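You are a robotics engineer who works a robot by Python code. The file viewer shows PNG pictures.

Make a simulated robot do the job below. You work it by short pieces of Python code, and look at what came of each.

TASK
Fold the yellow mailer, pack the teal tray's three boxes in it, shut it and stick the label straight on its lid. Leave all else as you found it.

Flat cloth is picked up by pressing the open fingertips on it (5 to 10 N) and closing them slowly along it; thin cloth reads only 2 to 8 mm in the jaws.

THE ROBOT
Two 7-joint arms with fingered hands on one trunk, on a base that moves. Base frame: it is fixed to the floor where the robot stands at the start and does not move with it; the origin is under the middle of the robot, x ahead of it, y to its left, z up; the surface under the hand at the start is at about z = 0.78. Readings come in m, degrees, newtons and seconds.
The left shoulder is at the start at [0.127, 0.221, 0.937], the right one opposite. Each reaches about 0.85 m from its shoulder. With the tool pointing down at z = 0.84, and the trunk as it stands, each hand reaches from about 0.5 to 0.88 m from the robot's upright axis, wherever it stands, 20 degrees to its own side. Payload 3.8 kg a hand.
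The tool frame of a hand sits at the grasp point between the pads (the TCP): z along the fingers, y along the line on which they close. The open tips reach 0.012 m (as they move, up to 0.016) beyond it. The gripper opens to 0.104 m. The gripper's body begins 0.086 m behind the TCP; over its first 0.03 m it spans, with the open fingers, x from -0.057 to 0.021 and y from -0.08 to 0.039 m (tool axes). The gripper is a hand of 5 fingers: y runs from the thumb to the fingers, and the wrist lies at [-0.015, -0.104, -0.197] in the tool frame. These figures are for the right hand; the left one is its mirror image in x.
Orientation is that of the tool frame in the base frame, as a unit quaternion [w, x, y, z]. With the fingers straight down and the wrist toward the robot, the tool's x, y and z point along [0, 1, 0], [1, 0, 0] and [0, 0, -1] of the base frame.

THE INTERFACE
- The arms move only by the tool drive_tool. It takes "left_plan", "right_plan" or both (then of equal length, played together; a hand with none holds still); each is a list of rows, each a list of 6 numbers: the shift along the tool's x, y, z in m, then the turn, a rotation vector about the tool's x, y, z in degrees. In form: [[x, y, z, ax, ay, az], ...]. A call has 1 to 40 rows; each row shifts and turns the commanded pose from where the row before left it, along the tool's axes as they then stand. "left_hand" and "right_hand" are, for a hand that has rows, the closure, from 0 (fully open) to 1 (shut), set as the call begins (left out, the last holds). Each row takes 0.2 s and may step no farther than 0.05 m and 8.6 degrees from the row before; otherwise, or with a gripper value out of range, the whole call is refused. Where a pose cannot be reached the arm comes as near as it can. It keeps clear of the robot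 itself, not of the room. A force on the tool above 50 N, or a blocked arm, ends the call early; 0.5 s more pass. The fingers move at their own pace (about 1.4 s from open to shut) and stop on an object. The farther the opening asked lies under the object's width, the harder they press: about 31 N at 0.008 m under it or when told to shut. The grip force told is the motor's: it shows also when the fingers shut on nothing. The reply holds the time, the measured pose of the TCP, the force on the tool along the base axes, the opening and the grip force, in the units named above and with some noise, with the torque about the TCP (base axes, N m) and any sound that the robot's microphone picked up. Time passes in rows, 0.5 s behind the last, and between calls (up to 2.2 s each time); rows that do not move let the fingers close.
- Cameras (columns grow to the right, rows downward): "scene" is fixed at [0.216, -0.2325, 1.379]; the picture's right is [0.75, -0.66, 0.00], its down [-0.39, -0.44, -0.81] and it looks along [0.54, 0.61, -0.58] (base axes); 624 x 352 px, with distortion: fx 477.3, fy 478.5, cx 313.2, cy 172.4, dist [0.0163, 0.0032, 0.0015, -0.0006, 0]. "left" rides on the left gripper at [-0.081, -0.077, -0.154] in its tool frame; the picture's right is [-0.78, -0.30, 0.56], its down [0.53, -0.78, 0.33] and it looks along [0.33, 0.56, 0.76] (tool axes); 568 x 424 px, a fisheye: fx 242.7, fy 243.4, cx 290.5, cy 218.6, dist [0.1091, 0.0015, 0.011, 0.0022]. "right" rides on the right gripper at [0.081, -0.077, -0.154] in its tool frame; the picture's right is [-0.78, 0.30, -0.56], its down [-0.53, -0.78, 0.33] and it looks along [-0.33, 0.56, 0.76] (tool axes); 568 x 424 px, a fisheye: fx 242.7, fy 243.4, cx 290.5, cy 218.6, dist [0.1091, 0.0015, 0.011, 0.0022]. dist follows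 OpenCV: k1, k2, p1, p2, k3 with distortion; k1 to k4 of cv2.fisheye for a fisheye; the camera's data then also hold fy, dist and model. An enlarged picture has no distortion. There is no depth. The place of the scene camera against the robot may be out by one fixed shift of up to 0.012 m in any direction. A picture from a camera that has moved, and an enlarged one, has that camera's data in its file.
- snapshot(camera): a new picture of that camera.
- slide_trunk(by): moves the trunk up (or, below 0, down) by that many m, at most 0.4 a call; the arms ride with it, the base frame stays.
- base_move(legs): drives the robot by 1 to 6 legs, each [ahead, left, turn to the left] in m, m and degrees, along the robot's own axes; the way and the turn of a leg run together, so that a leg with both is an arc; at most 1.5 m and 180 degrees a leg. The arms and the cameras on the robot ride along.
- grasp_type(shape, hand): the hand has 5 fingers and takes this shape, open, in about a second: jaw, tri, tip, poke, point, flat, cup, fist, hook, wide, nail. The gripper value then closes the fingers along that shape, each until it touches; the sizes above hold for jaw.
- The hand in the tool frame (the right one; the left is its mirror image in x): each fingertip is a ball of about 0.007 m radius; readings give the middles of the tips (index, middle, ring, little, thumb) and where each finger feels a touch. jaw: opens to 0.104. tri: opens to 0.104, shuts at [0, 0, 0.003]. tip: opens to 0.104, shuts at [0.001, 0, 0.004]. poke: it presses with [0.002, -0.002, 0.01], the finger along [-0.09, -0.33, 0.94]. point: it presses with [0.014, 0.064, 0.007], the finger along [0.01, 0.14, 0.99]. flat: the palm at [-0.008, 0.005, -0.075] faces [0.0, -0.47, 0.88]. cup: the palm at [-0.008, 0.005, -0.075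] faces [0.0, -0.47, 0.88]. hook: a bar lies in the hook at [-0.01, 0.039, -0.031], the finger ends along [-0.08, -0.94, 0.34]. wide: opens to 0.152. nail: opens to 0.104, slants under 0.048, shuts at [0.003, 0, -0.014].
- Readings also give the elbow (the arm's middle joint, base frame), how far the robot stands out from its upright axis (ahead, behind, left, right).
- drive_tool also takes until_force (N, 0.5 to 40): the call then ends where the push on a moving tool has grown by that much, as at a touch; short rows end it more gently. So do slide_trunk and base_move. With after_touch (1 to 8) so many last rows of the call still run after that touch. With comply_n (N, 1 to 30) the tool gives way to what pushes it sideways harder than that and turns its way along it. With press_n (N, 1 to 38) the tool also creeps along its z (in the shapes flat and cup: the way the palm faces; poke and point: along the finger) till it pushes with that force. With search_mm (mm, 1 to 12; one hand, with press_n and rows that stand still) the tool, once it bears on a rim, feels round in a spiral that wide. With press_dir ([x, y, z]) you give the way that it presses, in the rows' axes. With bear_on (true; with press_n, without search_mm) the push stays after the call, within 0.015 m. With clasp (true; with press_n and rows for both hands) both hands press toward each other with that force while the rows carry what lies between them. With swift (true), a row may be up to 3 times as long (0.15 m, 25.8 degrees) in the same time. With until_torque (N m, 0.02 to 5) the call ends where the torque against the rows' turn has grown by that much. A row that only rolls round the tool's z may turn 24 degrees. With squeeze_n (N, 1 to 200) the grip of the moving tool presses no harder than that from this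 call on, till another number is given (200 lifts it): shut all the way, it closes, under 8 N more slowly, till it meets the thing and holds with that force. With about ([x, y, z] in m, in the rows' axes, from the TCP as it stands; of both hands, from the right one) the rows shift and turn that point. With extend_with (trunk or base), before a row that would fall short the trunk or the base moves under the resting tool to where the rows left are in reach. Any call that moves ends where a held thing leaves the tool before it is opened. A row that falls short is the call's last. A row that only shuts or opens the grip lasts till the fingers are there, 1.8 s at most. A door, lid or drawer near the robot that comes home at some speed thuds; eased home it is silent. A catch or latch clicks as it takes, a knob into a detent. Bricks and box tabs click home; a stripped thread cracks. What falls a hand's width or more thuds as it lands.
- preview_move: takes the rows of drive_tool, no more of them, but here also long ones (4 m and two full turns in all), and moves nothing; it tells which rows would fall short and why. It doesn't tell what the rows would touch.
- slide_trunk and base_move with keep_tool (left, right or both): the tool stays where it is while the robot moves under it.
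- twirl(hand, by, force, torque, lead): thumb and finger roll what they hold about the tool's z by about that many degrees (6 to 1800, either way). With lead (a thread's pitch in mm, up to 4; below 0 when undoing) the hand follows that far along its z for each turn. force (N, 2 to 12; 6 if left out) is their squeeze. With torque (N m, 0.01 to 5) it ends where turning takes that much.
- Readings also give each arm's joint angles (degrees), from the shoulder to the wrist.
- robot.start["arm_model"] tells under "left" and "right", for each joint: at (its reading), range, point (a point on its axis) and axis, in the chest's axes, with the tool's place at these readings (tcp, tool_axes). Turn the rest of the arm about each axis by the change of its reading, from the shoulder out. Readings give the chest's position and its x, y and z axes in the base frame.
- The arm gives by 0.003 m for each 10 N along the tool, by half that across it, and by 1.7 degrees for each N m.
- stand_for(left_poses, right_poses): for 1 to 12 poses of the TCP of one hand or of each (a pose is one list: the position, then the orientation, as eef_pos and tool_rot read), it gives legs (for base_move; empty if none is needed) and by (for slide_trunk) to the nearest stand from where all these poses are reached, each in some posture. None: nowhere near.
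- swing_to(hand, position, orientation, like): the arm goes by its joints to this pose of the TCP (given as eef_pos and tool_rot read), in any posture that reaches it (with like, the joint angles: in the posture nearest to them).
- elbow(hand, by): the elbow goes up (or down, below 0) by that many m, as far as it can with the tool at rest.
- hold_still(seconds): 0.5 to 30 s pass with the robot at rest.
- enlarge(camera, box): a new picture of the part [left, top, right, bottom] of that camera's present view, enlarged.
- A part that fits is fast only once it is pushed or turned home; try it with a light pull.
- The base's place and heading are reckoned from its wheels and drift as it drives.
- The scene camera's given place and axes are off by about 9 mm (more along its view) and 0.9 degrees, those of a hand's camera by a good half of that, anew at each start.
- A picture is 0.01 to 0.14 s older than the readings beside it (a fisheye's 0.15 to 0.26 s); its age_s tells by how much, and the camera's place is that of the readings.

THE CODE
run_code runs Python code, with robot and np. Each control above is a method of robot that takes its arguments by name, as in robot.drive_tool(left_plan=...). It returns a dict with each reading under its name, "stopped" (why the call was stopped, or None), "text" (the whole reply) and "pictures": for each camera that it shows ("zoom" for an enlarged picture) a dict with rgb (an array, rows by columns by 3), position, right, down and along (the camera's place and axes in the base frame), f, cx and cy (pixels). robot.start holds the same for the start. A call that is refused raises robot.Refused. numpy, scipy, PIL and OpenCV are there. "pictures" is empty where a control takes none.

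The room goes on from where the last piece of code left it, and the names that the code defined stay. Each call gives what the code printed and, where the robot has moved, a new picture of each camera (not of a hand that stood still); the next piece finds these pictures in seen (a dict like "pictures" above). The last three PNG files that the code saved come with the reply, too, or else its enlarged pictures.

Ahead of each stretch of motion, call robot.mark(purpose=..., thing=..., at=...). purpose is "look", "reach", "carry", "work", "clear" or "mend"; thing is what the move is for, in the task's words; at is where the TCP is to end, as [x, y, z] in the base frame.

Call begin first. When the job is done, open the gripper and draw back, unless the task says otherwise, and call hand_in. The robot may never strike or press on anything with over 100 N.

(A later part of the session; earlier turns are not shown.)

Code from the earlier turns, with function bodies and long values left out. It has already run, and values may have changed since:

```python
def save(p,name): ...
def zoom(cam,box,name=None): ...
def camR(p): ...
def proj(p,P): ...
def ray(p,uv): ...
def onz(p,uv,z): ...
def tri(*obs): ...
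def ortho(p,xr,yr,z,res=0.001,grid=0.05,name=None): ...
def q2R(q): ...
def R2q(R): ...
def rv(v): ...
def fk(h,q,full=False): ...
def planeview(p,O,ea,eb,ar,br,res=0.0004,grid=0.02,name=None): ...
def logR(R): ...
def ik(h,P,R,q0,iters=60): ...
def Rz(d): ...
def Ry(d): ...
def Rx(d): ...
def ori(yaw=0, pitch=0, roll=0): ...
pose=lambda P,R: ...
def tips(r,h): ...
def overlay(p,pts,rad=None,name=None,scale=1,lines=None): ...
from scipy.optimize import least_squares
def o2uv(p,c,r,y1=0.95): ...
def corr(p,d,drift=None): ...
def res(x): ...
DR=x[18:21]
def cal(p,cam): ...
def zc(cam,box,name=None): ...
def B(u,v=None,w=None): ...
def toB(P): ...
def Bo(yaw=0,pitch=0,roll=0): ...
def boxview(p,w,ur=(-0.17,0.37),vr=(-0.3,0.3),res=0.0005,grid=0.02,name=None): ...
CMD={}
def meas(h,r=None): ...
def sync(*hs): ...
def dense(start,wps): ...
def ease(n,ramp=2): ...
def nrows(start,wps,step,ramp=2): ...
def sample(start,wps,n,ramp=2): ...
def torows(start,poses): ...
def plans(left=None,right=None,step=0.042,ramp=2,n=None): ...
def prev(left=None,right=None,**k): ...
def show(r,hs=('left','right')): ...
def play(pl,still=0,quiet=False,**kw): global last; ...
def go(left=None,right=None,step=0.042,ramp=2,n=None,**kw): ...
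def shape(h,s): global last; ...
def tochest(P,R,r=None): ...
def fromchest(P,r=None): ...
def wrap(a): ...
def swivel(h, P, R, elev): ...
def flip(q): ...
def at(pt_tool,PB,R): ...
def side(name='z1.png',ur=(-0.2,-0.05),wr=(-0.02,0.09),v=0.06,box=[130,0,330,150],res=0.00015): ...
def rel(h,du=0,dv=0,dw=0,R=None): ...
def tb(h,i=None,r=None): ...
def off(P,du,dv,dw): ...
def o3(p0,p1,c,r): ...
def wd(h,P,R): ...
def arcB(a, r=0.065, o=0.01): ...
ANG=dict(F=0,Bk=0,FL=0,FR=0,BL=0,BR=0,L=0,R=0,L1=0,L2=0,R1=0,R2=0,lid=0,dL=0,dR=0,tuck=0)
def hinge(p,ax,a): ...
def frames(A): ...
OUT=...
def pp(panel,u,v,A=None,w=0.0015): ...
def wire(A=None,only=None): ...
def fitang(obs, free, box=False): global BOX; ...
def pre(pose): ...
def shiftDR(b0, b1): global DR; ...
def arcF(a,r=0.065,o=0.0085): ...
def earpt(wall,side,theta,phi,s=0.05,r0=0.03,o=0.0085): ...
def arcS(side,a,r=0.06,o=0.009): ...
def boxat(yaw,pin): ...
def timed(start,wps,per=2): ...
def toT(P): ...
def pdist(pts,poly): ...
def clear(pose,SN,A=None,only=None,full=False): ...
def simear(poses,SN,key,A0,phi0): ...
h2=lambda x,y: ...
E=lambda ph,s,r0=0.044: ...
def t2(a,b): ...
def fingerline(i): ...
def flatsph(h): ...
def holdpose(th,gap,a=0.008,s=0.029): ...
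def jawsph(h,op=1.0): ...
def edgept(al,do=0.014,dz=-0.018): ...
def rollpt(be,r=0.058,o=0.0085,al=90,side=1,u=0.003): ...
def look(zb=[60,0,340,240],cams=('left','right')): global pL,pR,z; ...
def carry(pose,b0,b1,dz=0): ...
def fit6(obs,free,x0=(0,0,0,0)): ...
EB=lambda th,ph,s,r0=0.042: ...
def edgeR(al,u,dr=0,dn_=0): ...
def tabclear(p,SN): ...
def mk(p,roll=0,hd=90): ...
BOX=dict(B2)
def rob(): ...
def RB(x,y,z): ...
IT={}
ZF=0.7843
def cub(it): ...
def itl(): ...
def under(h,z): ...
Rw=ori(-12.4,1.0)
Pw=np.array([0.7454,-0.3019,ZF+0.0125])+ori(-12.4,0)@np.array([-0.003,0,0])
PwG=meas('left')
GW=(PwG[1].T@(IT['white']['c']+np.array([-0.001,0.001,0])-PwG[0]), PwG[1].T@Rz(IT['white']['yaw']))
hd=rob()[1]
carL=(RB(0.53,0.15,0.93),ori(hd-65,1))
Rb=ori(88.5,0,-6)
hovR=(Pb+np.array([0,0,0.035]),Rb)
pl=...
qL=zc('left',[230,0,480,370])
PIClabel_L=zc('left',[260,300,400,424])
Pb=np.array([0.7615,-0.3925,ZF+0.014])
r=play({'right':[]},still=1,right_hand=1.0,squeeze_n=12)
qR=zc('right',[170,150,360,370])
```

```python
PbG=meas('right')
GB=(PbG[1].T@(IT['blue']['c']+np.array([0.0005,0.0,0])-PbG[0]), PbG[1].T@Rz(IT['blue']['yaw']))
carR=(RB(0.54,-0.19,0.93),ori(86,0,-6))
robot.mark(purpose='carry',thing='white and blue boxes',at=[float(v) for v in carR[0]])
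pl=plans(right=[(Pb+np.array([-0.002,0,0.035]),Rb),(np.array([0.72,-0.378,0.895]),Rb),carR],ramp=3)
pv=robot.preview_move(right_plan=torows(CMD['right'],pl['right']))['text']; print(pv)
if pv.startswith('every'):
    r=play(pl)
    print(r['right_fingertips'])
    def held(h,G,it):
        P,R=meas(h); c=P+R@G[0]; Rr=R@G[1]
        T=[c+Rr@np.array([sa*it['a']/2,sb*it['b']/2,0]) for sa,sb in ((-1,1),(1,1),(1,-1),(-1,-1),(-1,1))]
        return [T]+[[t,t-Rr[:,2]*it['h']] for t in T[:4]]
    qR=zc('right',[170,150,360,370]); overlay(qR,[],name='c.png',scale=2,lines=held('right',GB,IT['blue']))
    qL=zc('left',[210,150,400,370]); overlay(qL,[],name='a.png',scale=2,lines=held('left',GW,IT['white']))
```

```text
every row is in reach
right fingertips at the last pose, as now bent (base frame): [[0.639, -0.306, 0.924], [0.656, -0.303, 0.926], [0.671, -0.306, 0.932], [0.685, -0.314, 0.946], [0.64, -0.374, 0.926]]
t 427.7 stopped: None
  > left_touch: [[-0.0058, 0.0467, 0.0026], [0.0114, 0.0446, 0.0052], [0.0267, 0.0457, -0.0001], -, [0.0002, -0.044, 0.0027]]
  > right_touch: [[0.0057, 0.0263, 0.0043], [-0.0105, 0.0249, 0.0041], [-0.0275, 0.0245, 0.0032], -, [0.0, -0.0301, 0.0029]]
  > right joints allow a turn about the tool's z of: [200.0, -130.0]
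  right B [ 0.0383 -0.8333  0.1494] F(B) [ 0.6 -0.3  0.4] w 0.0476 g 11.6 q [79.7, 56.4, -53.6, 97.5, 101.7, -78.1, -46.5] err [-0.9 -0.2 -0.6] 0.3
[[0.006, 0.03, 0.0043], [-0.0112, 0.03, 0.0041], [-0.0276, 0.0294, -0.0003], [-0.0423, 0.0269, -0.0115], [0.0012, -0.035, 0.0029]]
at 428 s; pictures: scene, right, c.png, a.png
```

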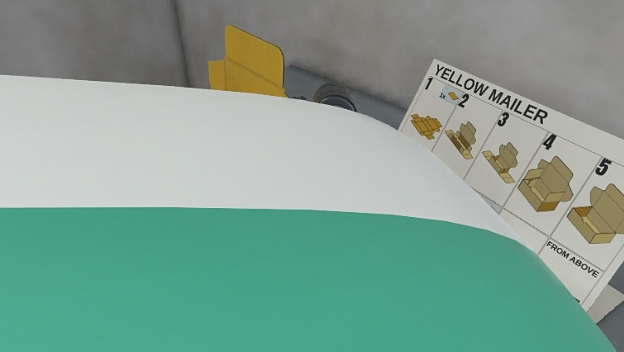

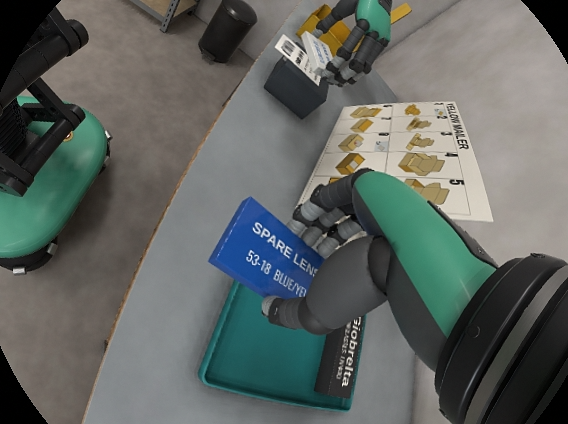

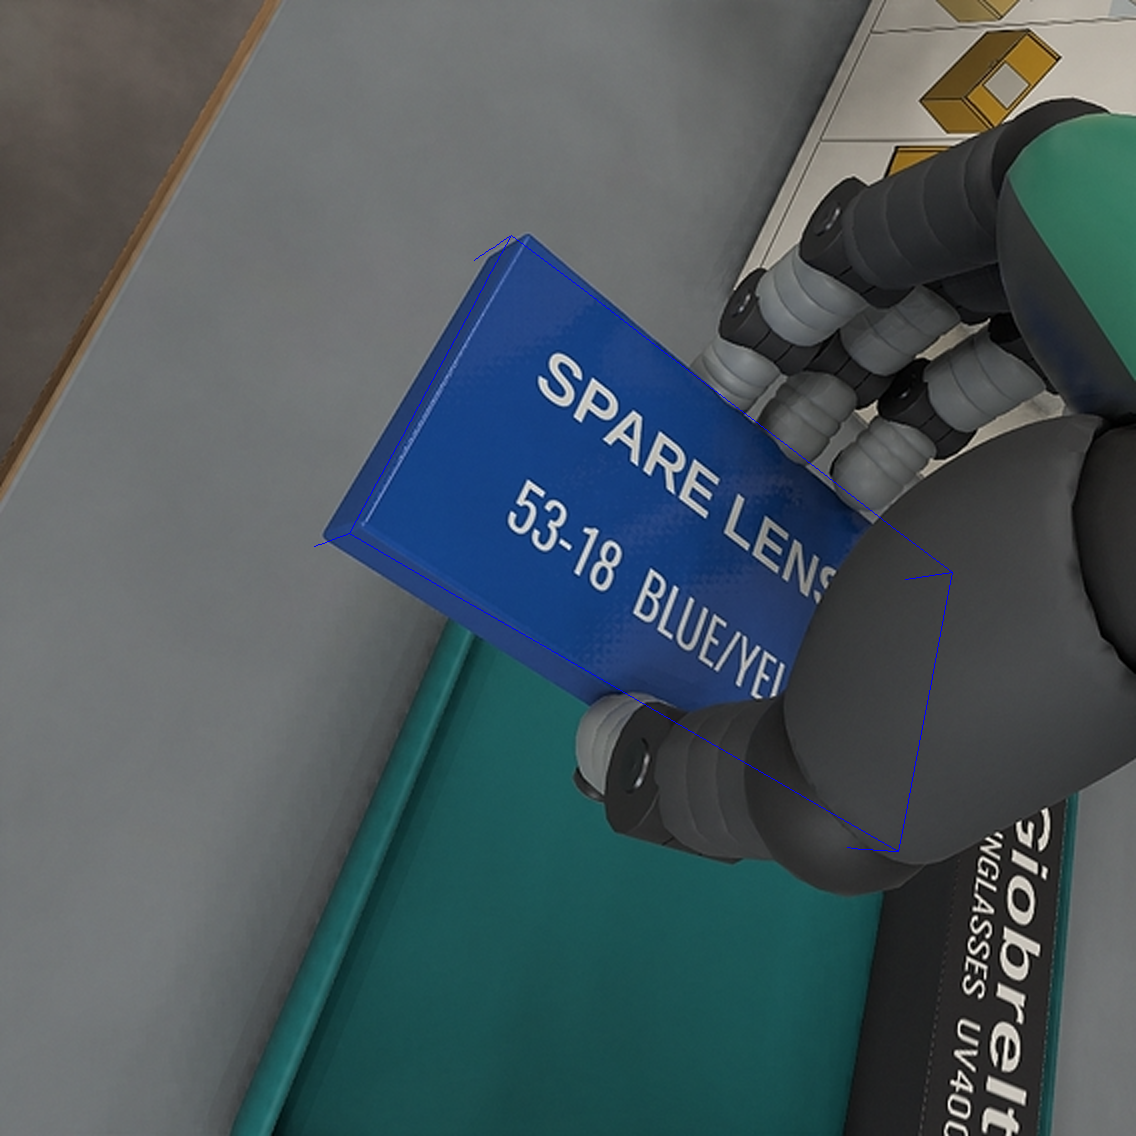

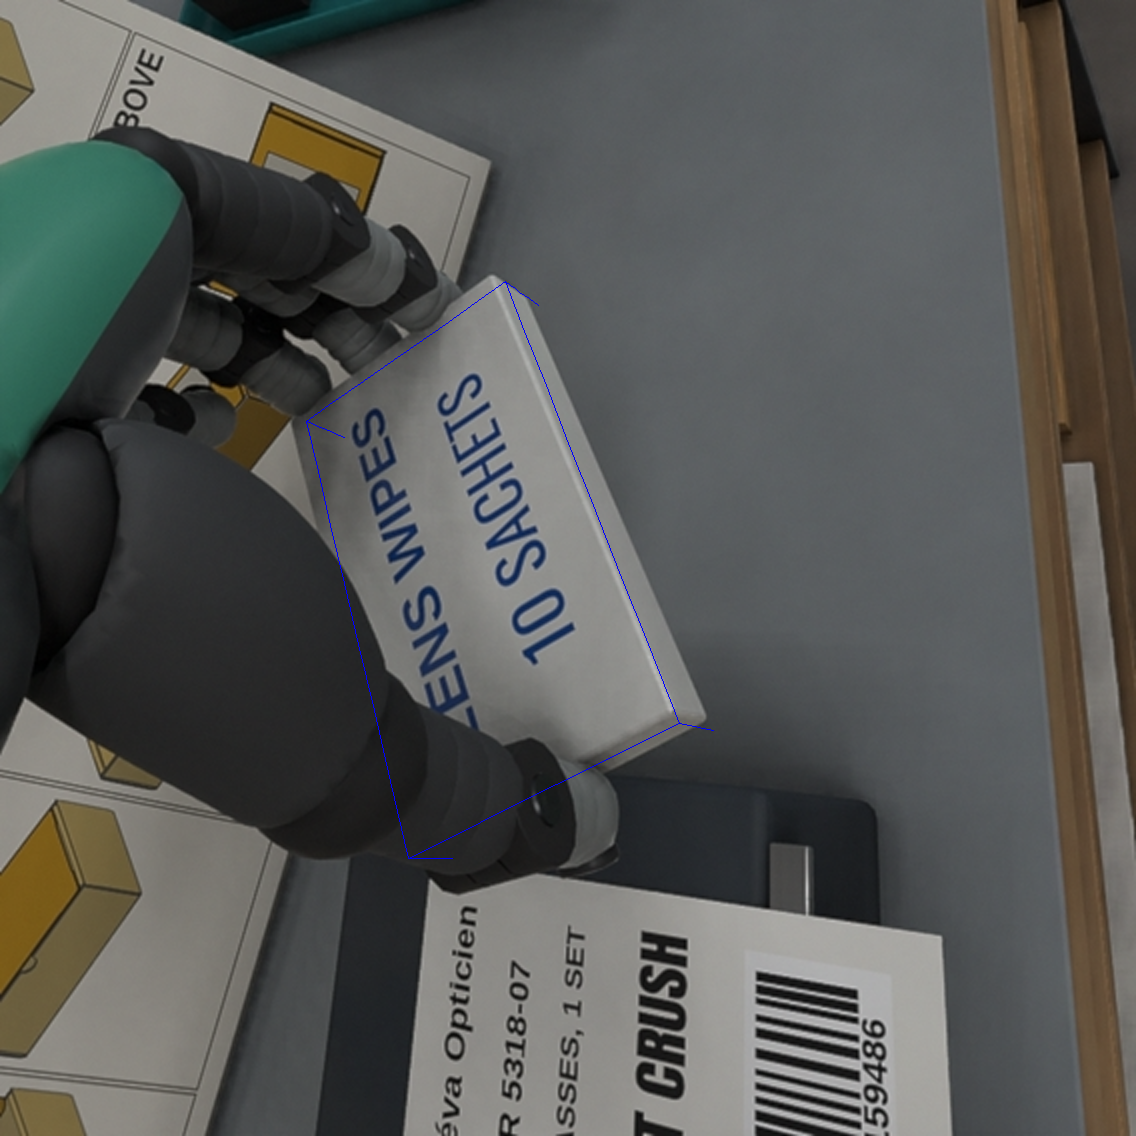

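```python
o,hd=rob(); STANDtray=(o.copy(),hd)
tgt=np.array([0.058,0.44,0]); d=(tgt-o)@Rz(hd); print(d)
robot.mark(purpose='carry',thing='white and blue boxes',at=[float(v) for v in CMD['left'][0]+tgt-o])
last=robot.base_move(legs=[[float(d[0]),float(d[1]),0.0]])
sync('left','right'); show(last); print(rob())
look([100,0,380,240],cams=('left','right'))
```

```text
[0.0268 0.6339 0.    ]
t 431.7 stopped: None
  > left_touch: [[-0.0065, 0.0449, 0.0019], [0.0117, 0.0442, 0.0039], [0.0273, 0.0444, -0.0001], -, [-0.0003, -0.0442, 0.0017]]
  > right_touch: [[0.0062, 0.0248, 0.0038], [-0.0115, 0.025, 0.0039], [-0.0274, 0.0251, 0.0046], -, [-0.0004, -0.0304, 0.0027]]
  left B [-0.0612  0.1379  0.1492] F(B) [-0.3  0.8 -0.4] w 0.0869 g 12.3 q [88.3, 58.0, -66.1, 104.4, 99.3, -67.8, -22.1] err [0. 0. 0.] 0.0
  right B [-0.0103 -0.199   0.1506] F(B) [0.2 0.4 0. ] w 0.0475 g 11.7 q [79.7, 56.4, -53.6, 97.3, 101.8, -78.2, -46.6] err [0. 0. 0.] 0.0
(array([0.056 , 0.4472, 0.    ]), 4.5)
at 432 s; pictures: scene, right, left, b.png, a.png, c.png
```

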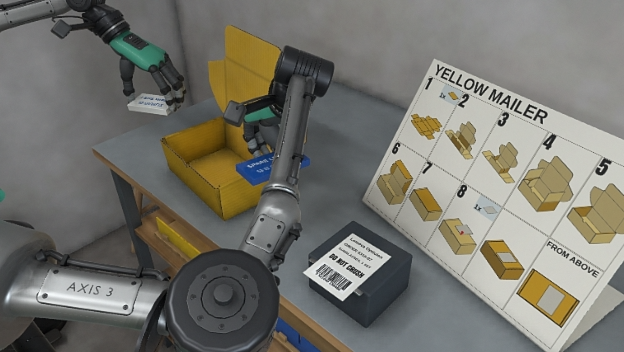

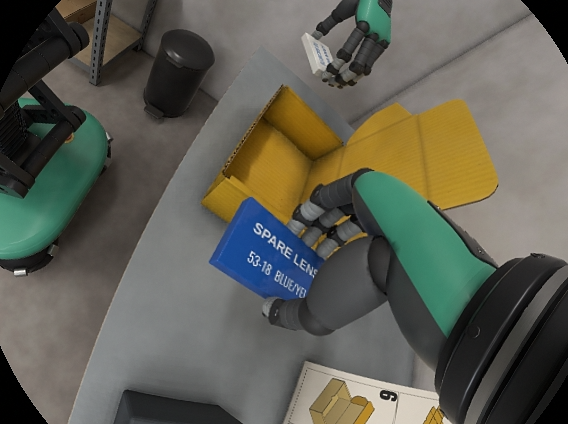

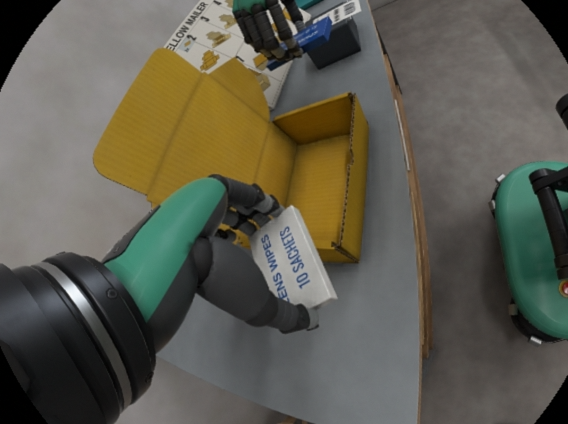

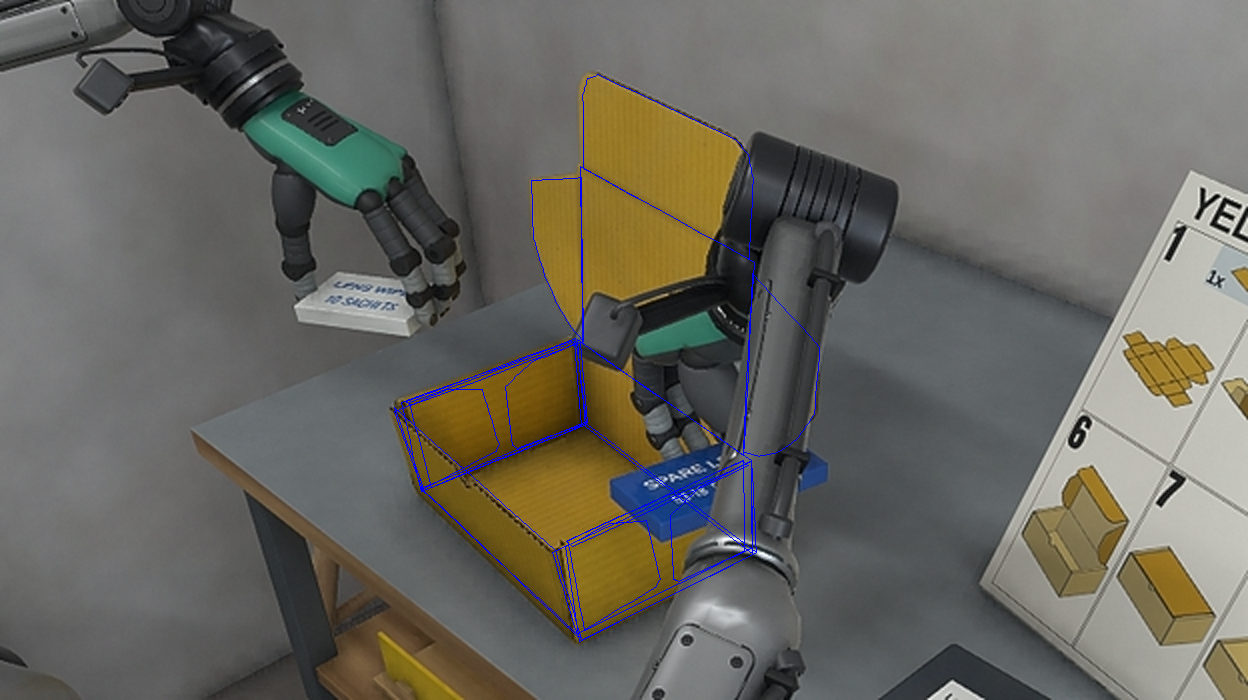

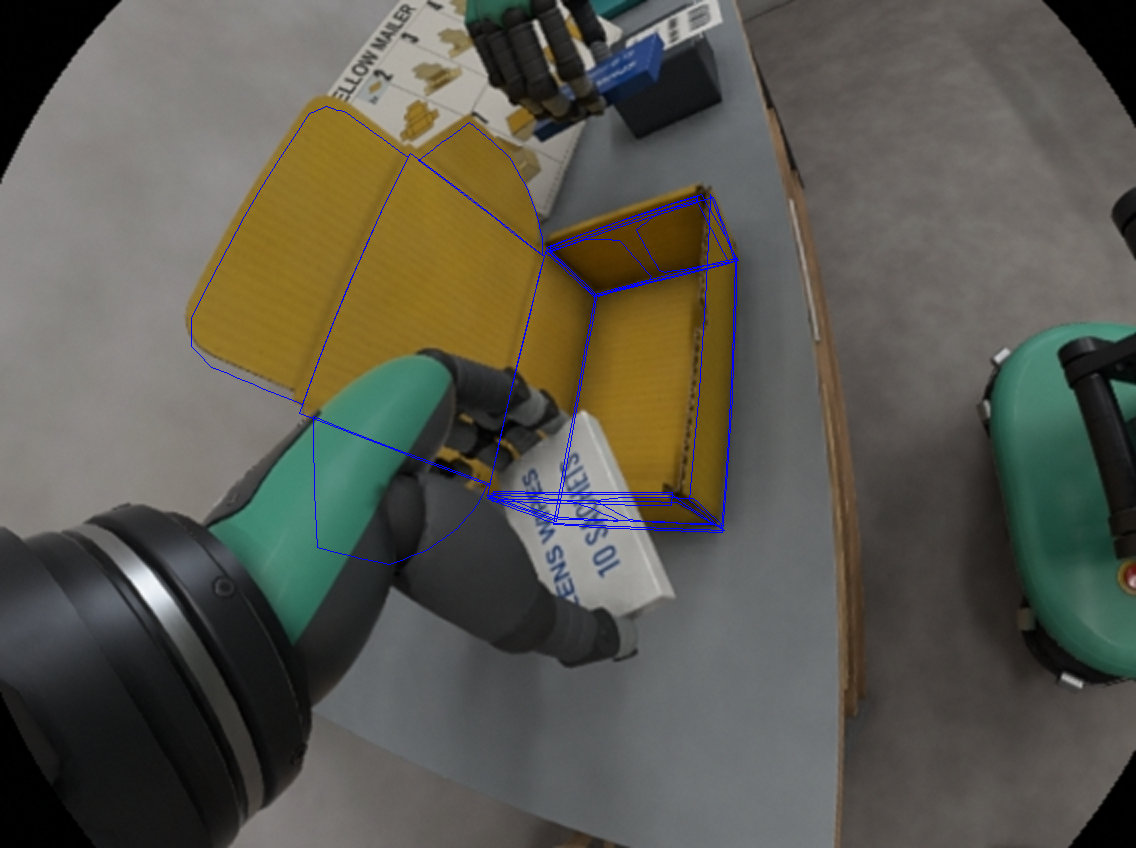

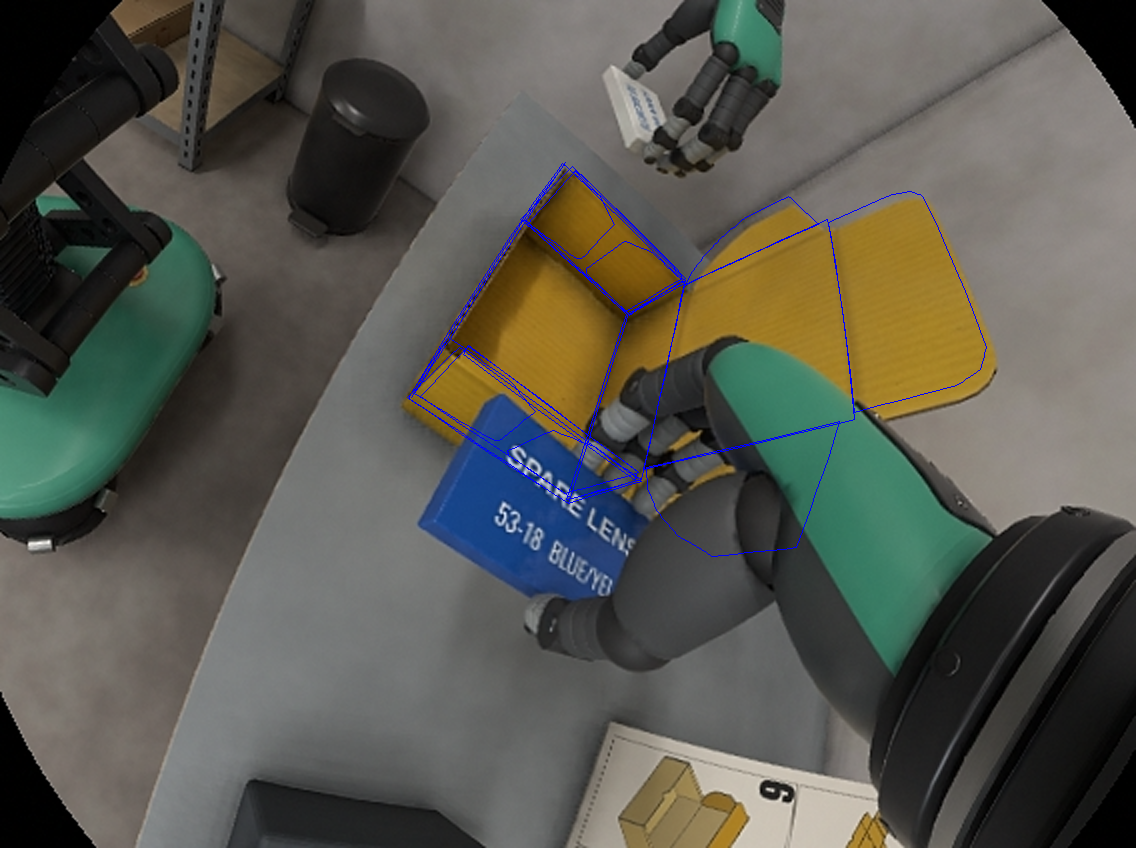

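```python
mL=zc('left',[225,75,405,285]); overlay(mL,[],name='a.png',scale=2)
mR=zc('right',[190,65,370,245]); overlay(mR,[],name='c.png',scale=2)
mS=zc('scene',[145,100,300,225]); overlay(mS,[],name='b.png',scale=2)
```

```text
at 432 s; pictures: a.png, c.png, b.png
```

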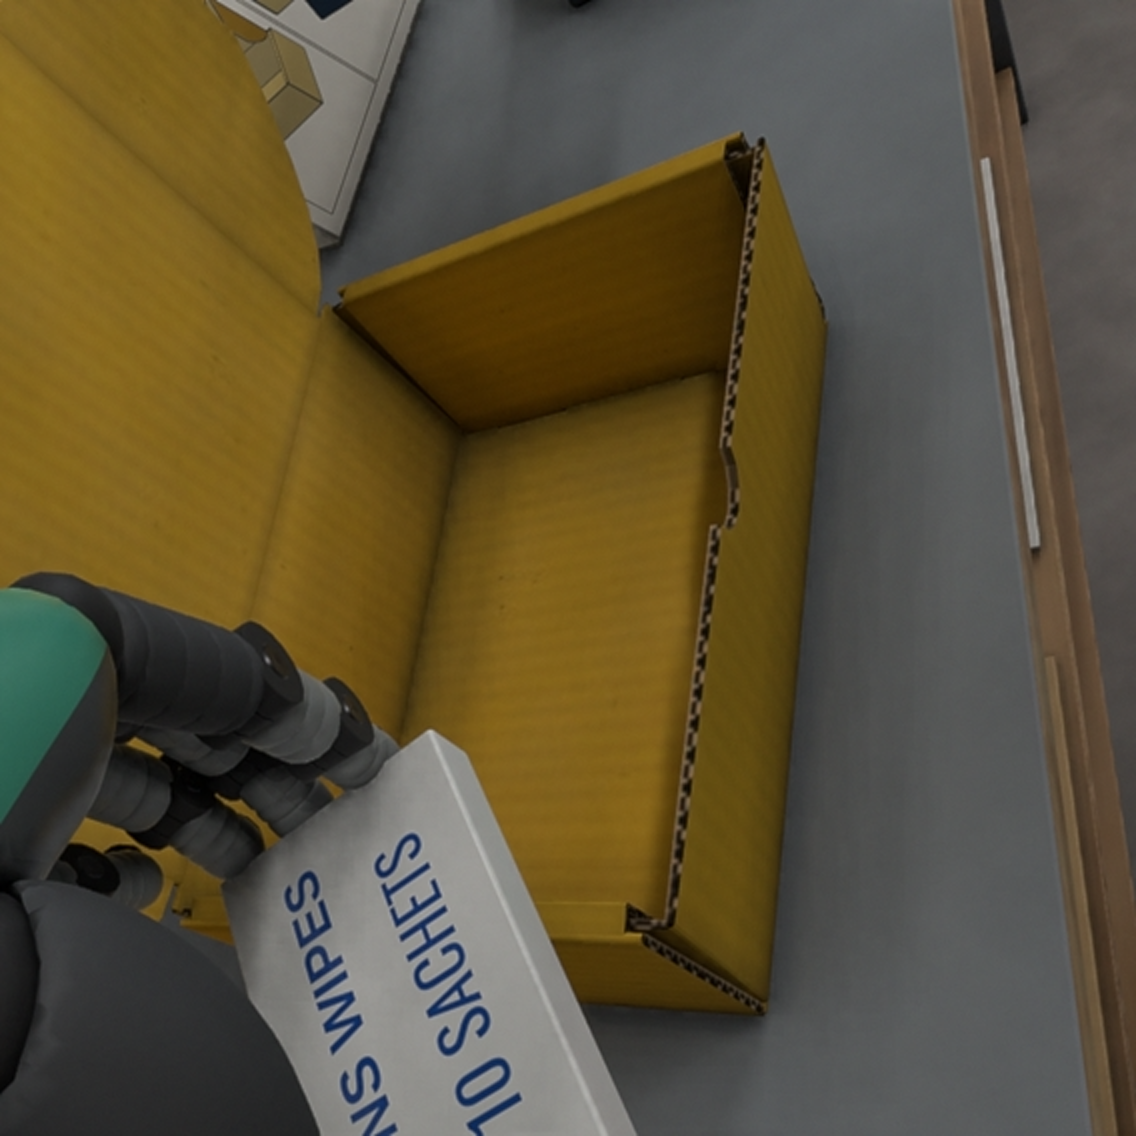

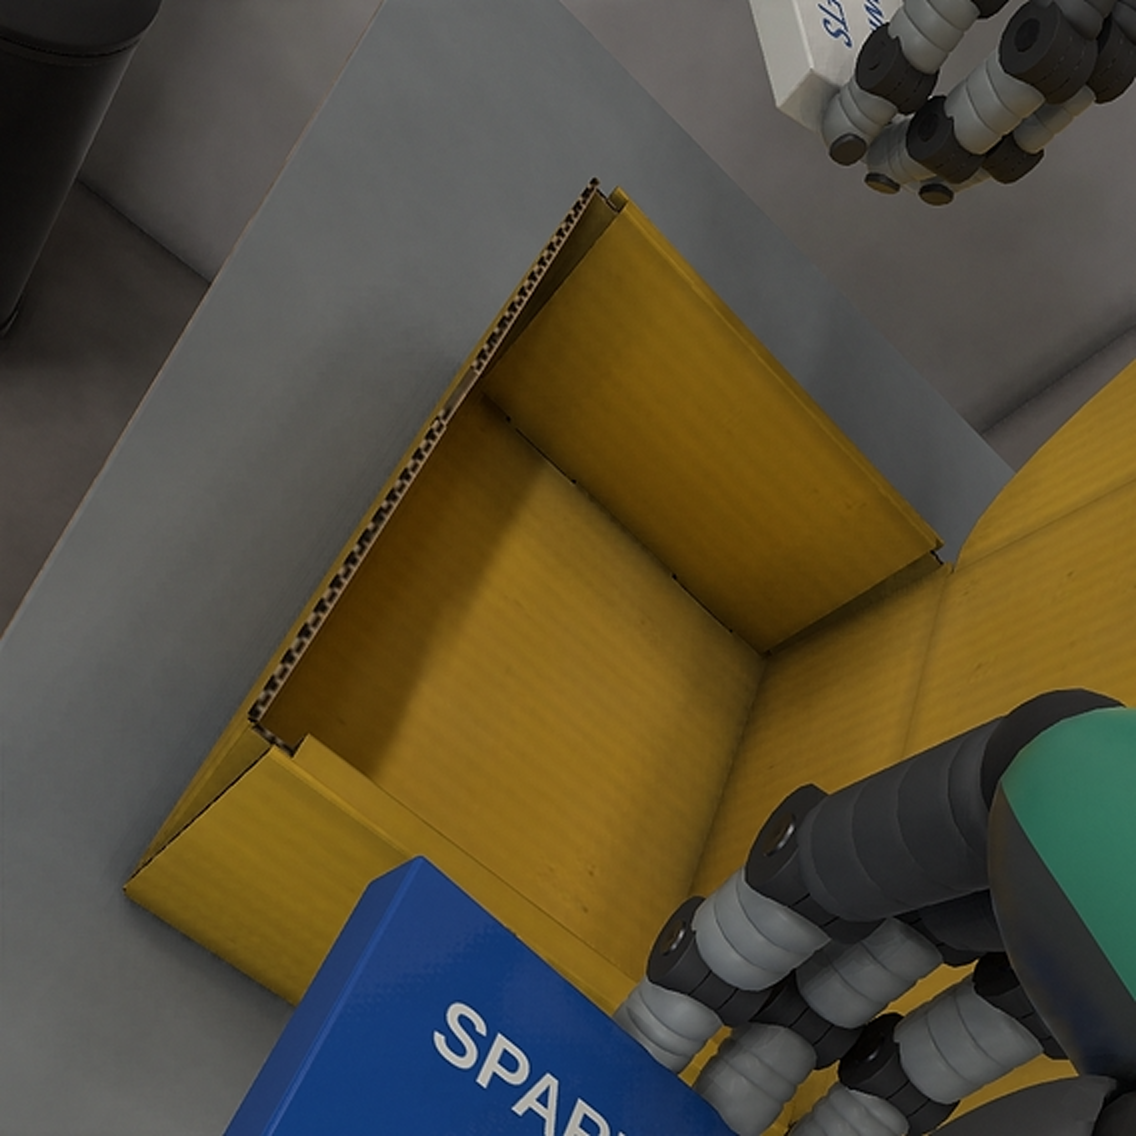

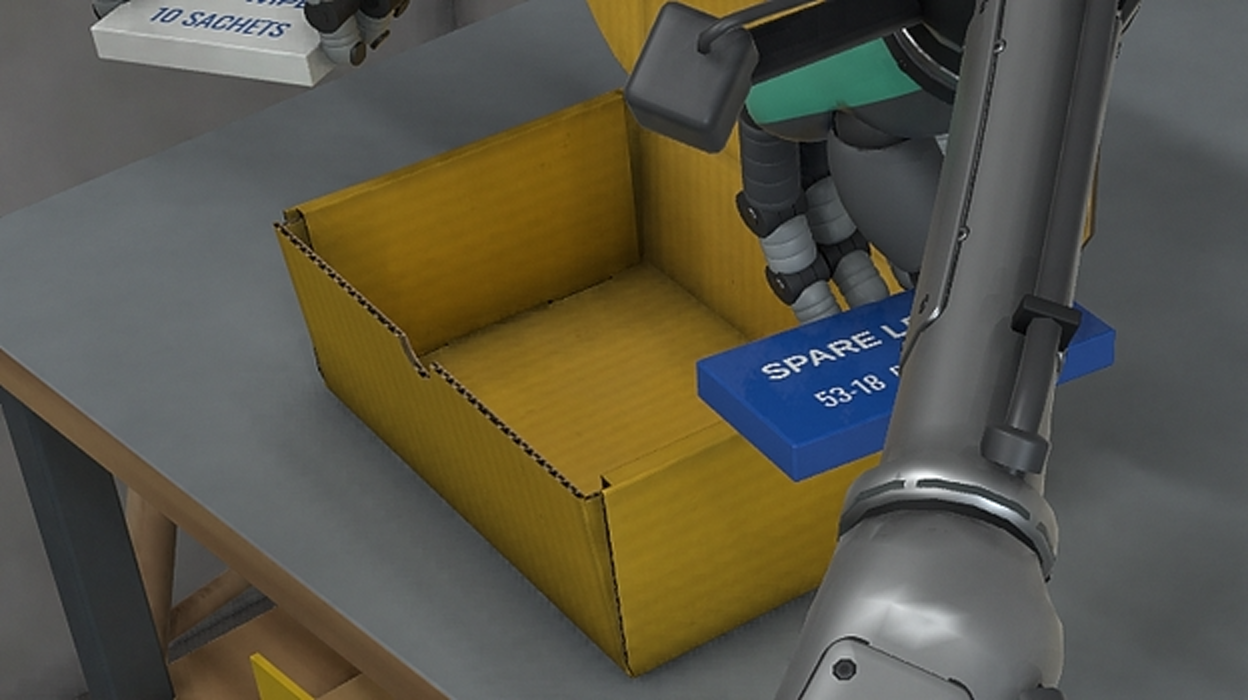

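```python
pts={'FtL':((669,924),(595,182),(279,227)),'FtR':((760,140),(254,717),(586,496)),'rollL':((627,905),(626,204),(300,208)),'rollR':((726,148),(309,735),(604,477)),
'nL':((715,525),(476,370),(402,333)),'nR':((725,447),(443,415),(434,365)),'botFR':((826,320),(124,888),(632,676))}
XX={}
for k,(a,b,c) in pts.items():
    X,e=tri((mL,h2(*a)),(mR,h2(*b))); XX[k]=X
    print(k,np.round(toB(X)*1000,1),e[0],'scene ray at that z',np.round(toB(onz(mS,h2(*c),X[2]))*1000,1))
for k,p,uv,zz in [('floorBL',mR,(767,653),0.783),('floorBR',mL,(465,432),0.783),('floorFL',mR,(482,393),0.783),('botFL',mL,(766,1015),0.781),('rollBL',mR,(942,545),0.863),('rollBR',mL,(340,292),0.863),('lidL',mR,(951,572),0.86),('lidR',mL,(320,318),0.86)]:
    print(k,np.round(toB(onz(p,h2(*uv),zz))*1000,1))
print('S floorBL',toB(onz(mS,h2(642,262),0.783)),'S botFL',toB(onz(mS,h2(326,385),0.781)))
```

```text
FtL [-73.9 105.2  77.5] 0.0005 scene ray at that z [-80.9 109.   77.5]
FtR [ -78.8 -116.2   79.7] 0.0001 scene ray at that z [ -80.9 -110.9   79.7]
rollL [-64.8 102.   81.4] 0.0001 scene ray at that z [-71.2 110.1  81.4]
rollR [ -69.7 -114.5   82.8] 0.0006 scene ray at that z [ -73.1 -109.7   82.8]
nL [-76.2   5.5  79.1] 0.0002 scene ray at that z [-80.7  13.   79.1]
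nR [-77.4 -16.   80.2] 0.0003 scene ray at that z [-82.4 -13.4  80.2]
botFR [ -72.7 -119.9    2.1] 0.0 scene ray at that z [ -75.5 -113.5    2.1]
floorBL [ 73.6 100.6   3. ]
floorBR [  68.8 -115.8    3. ]
floorFL [-59.3  98.3   3. ]
botFL [-68.2 109.5   1. ]
rollBL [73.9 98.3 83. ]
rollBR [  69.6 -118.6   83. ]
lidL [82.9 96.3 80. ]
lidR [  80.1 -113.6   80. ]
S floorBL [0.0648 0.1061 0.003 ] S botFL [-0.075   0.1126  0.001 ]
at 432 s; pictures: none, as the robot has not moved
```

```python
KP={'FtL':(-78.5,110.7,79),'FtR':(-78.5,-110.7,79),'rollL':(-69.3,108,82),'rollR':(-69.3,-108,82),'botFR':(-72.5,-115,2),'botFL':(-72.5,115,2),'floorBL':(69.5,107,3),'floorBR':(69.5,-107,3),'floorFL':(-65,107,3),
'nL':(-78.5,11.5,79),'nR':(-78.5,-11.5,79),'botBR':(72.5,-115,2),'botBL':(72.5,115,2)}
def refit(obs,apply=True):
    global BOX
    b0=dict(BOX)
    def mk(x): return dict(c=b0['c']+np.array([x[0],x[1],0])/1000,yaw=b0['yaw']+x[2])
    def f(x):
        b=mk(x); out=[]
        for p,uv,k in obs:
            o,d=ray(p,uv); X=b['c']+Rz(b['yaw'])@(np.array(KP[k] if isinstance(k,str) else k)/1000.); out+=list(np.cross(X-o,d)*1000)
        return np.array(out)
    so=least_squares(f,[0,0,0]); print('shift',so.x,'res',np.round(np.linalg.norm(f(so.x).reshape(-1,3),axis=1),1))
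    if apply: BOX=mk(so.x)
    return mk(so.x)
ob=[(mL,h2(*v[0]),k) for k,v in pts.items()]+[(mR,h2(*v[1]),k) for k,v in pts.items()]+[(mR,h2(767,653),'floorBL'),(mL,h2(465,432),'floorBR'),(mL,h2(766,1015),'botFL')]
bH=refit(ob,False)
bS=refit([(mS,h2(*v[2]),k) for k,v in pts.items()]+[(mS,h2(642,262),'floorBL'),(mS,h2(326,385),'botFL')],False)
shiftDR(bS,bH); BOX=bH; print(BOX,DR)
ANG.update(F=85,Bk=85,lid=-1)
OUT['F']=[(-71.5,-110.7),(-149.5,-110.7),(-149.5,110.7),(-71.5,110.7)]
look([100,0,380,240])
```

```text
shift [ 1.6672 -7.0413 -1.1236] res [0.6 0.6 0.2 1.4 0.6 0.2 0.5 1.6 0.4 0.9 0.5 0.4 1.6 0.6 1.3 0.6 0.3]
shift [-2.9456 -0.2944 -0.0088] res [2.1 0.9 0.8 0.3 1.2 0.3 1.4 1.5 2.1]
{'c': array([0.6285, 0.4918, 0.78  ]), 'yaw': np.float64(-2.745778377165306)} [ 0.0087 -0.0053 -0.0178]
at 432 s; pictures: b.png, a.png, c.png
```

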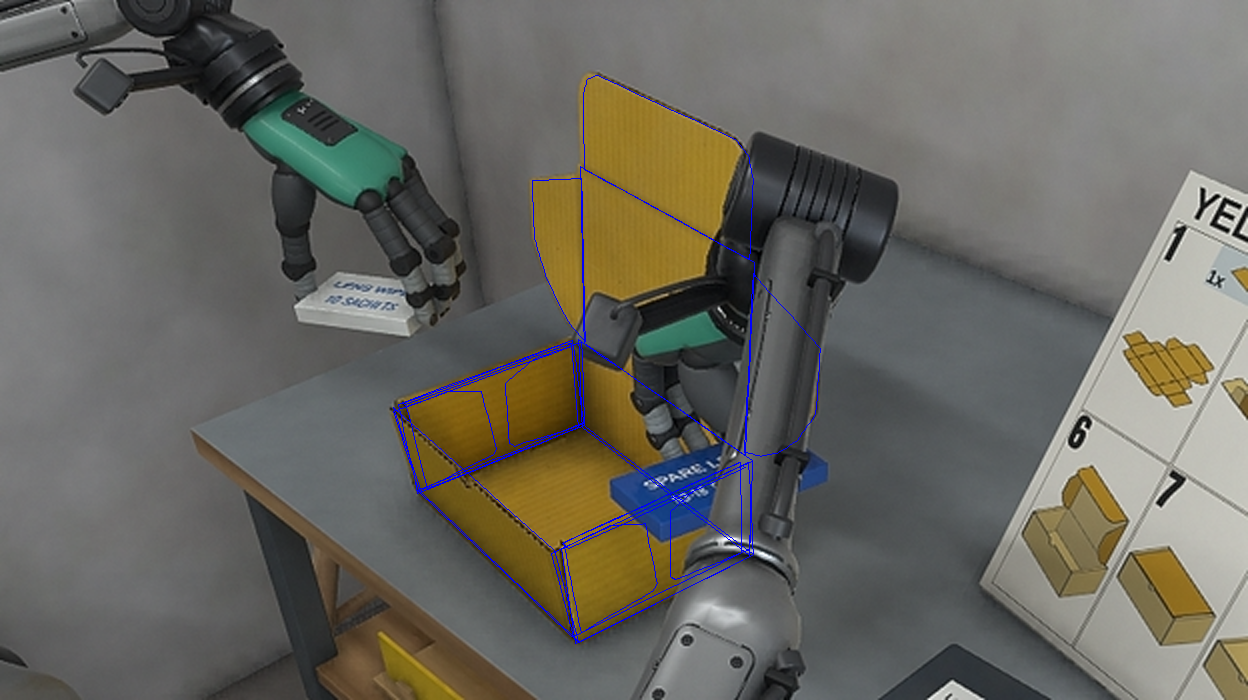

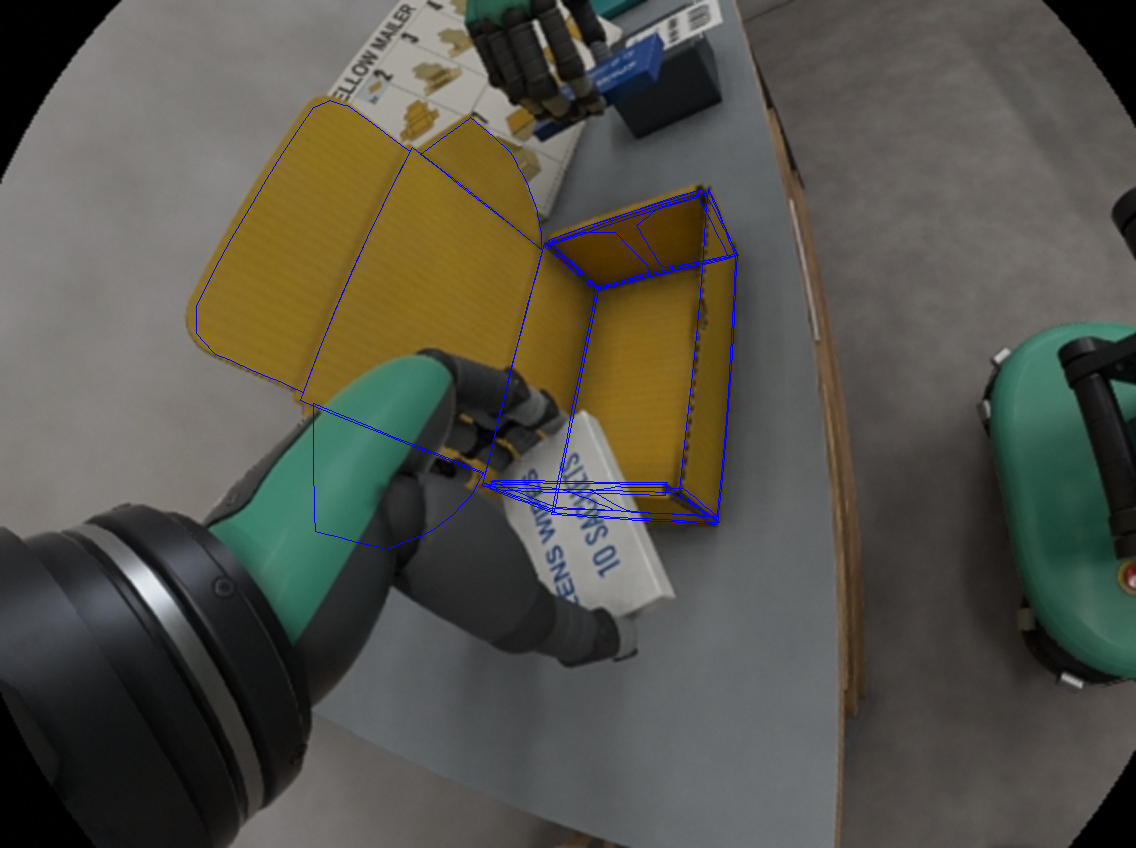

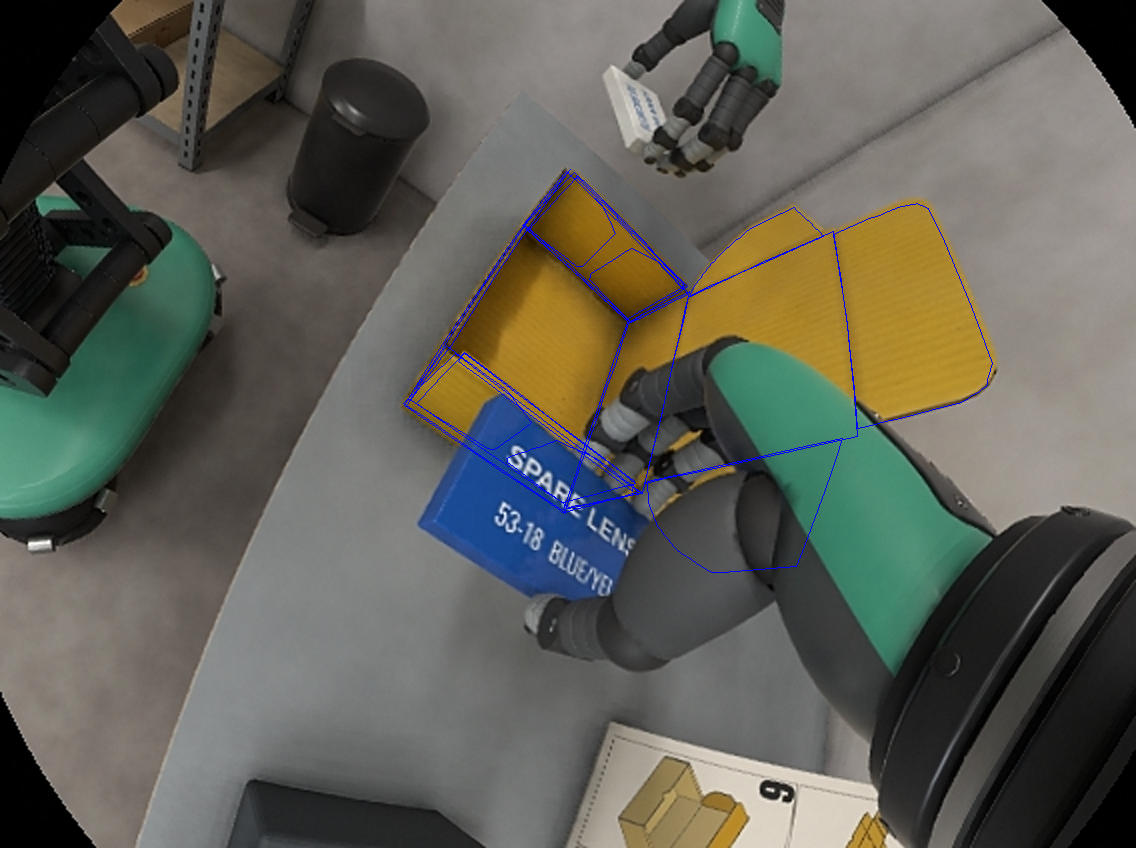

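```python
OUT['L2']=[(-68.5,196),(-65.5,273),(65.5,273),(68.5,196)]
RwP=Bo(-90,1); PwP=B(-0.014,0.038,0.0168)
RbP=Bo(90,0,-6); PbP=B(0.0,-0.048,0.0172)
print('blue centre',toB(PbP+RbP@GB[0]),'white centre',toB(PwP+RwP@GW[0]))
SL9=jawsph('left',0.93); SR6=jawsph('right',0.6)
on=['L1','L2','R1','R2','F','Bk','lid','dL','dR']
plL=plans(left=[(B(-0.022,0.055,0.135),Bo(-86,1)),(PwP+[0,0,0.085],RwP),(PwP+[0,0,0.04],RwP),(PwP,RwP)],step=0.034,ramp=3)
for p in plL['left']: print(np.round(toB(p[0]),3),clear(p,SL9,only=on),wd('left',*p))
print(clear((PbP,RbP),SR6,only=on,full=True))
print(robot.preview_move(left_plan=torows(CMD['left'],plL['left']))['text'])
```

```text
blue centre [ 0.0035 -0.0481  0.0157] white centre [-0.0092  0.0388  0.0159]
[-0.063  0.139  0.149] ('L2', 57.7, 'M0.0', [-26, 132, -8]) 0.432
[-0.059  0.129  0.149] ('L2', 59.8, 'M0.0', [-23, 132, -19]) 0.44
[-0.051  0.115  0.148] ('L2', 65.6, 'M0.0', [-19, 133, -36]) 0.452
[-0.043  0.097  0.146] ('lid', 62.6, 'L1.0', [246, 55, 73]) 0.469
[-0.034  0.08   0.143] ('L1', 55.1, 'T0.0', [-47, 171, -60]) 0.486
[-0.026  0.064  0.138] ('L1', 46.9, 'T0.0', [-34, 186, -55]) 0.503
[-0.018  0.047  0.126] ('L2', 33.7, 'T0.0', [-21, 154, -1]) 0.52
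[-0.014  0.038  0.097] ('L2', 7.7, 'T0.0', [-14, 184, -10]) 0.529
[-0.014  0.038  0.065] ('L2', -0.7, 'T0.8', [-14, 197, -8]) 0.53
[-0.014  0.038  0.041] ('L2', -1.4, 'T1.0', [-14, 216, -8]) 0.533
[-0.014  0.038  0.025] ('L2', -1.4, 'T1.0', [-14, 232, -8]) 0.535
[-0.014  0.038  0.017] ('L2', -1.4, 'T1.0', [-14, 240, -8]) 0.536
{'F': (48.2, 'P', [-168, -30, 65]), 'Bk': (25.5, 'L0.0', [108, -11, 36]), 'lid': (30.9, 'P', [173, -30, 50]), 'dL': (100.8, 'L2.0', [149, 0, 46]), 'L1': (97.3, 'R2.0', [23, 303, 22]), 'L2': (94.7, 'R2.0', [23, 215, -104]), 'dR': (40.9, 'P', [199, -79, 55]), 'R1': (4.1, 'T2.0', [-8, -215, 7]), 'R2': (2.3, 'T2.0', [-8, -203, -15])}
every row is in reach
left fingertips at the last pose, as now bent (base frame): [[0.609, 0.48, 0.794], [0.626, 0.479, 0.794], [0.642, 0.478, 0.798], [0.657, 0.482, 0.812], [0.619, 0.579, 0.793]]
at 432 s; pictures: scene
```

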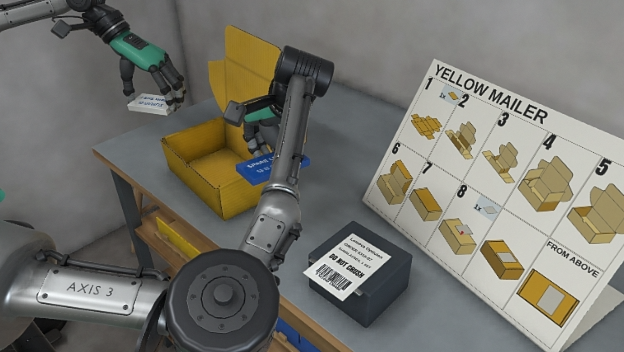

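```python
PwP=B(-0.018,0.037,0.0170)
plL=plans(left=[(B(-0.026,0.052,0.135),Bo(-86,1)),(PwP+[0,0,0.09],RwP),(PwP+[0,0,0.04],RwP),(PwP,RwP)],step=0.034,ramp=3)
robot.mark(purpose='carry',thing='white box (lens wipes)',at=[float(v) for v in PwP])
r=play(plL)
qL=zc('left',[200,130,420,390]); overlay(qL,[],name='a.png',scale=2)
qR=zc('right',[190,65,370,245]); overlay(qR,[],name='c.png',scale=2,lines=wire())
```

```text
t 434.7 stopped: None
  > left_touch: [[-0.006, 0.0463, 0.0026], [0.0113, 0.0445, 0.004], [0.0276, 0.0448, -0.0007], -, [-0.0012, -0.0447, 0.0015]]
  > right_touch: [[0.006, 0.0253, 0.0039], [-0.0111, 0.0245, 0.0029], [-0.0276, 0.0244, 0.005], -, [-0.0008, -0.0295, 0.0026]]
  > left joints allow a turn about the tool's z of: [60.0, -230.0]
  left B [-0.0177  0.0363  0.0165] F(B) [-0.1  0.8  1.5] w 0.0863 g 12.4 q [81.0, 29.2, -72.0, 73.9, 102.6, -70.9, -61.0] err [ 0.3 -0.7 -0.5] 0.2
at 435 s; pictures: scene, left, a.png, c.png
```

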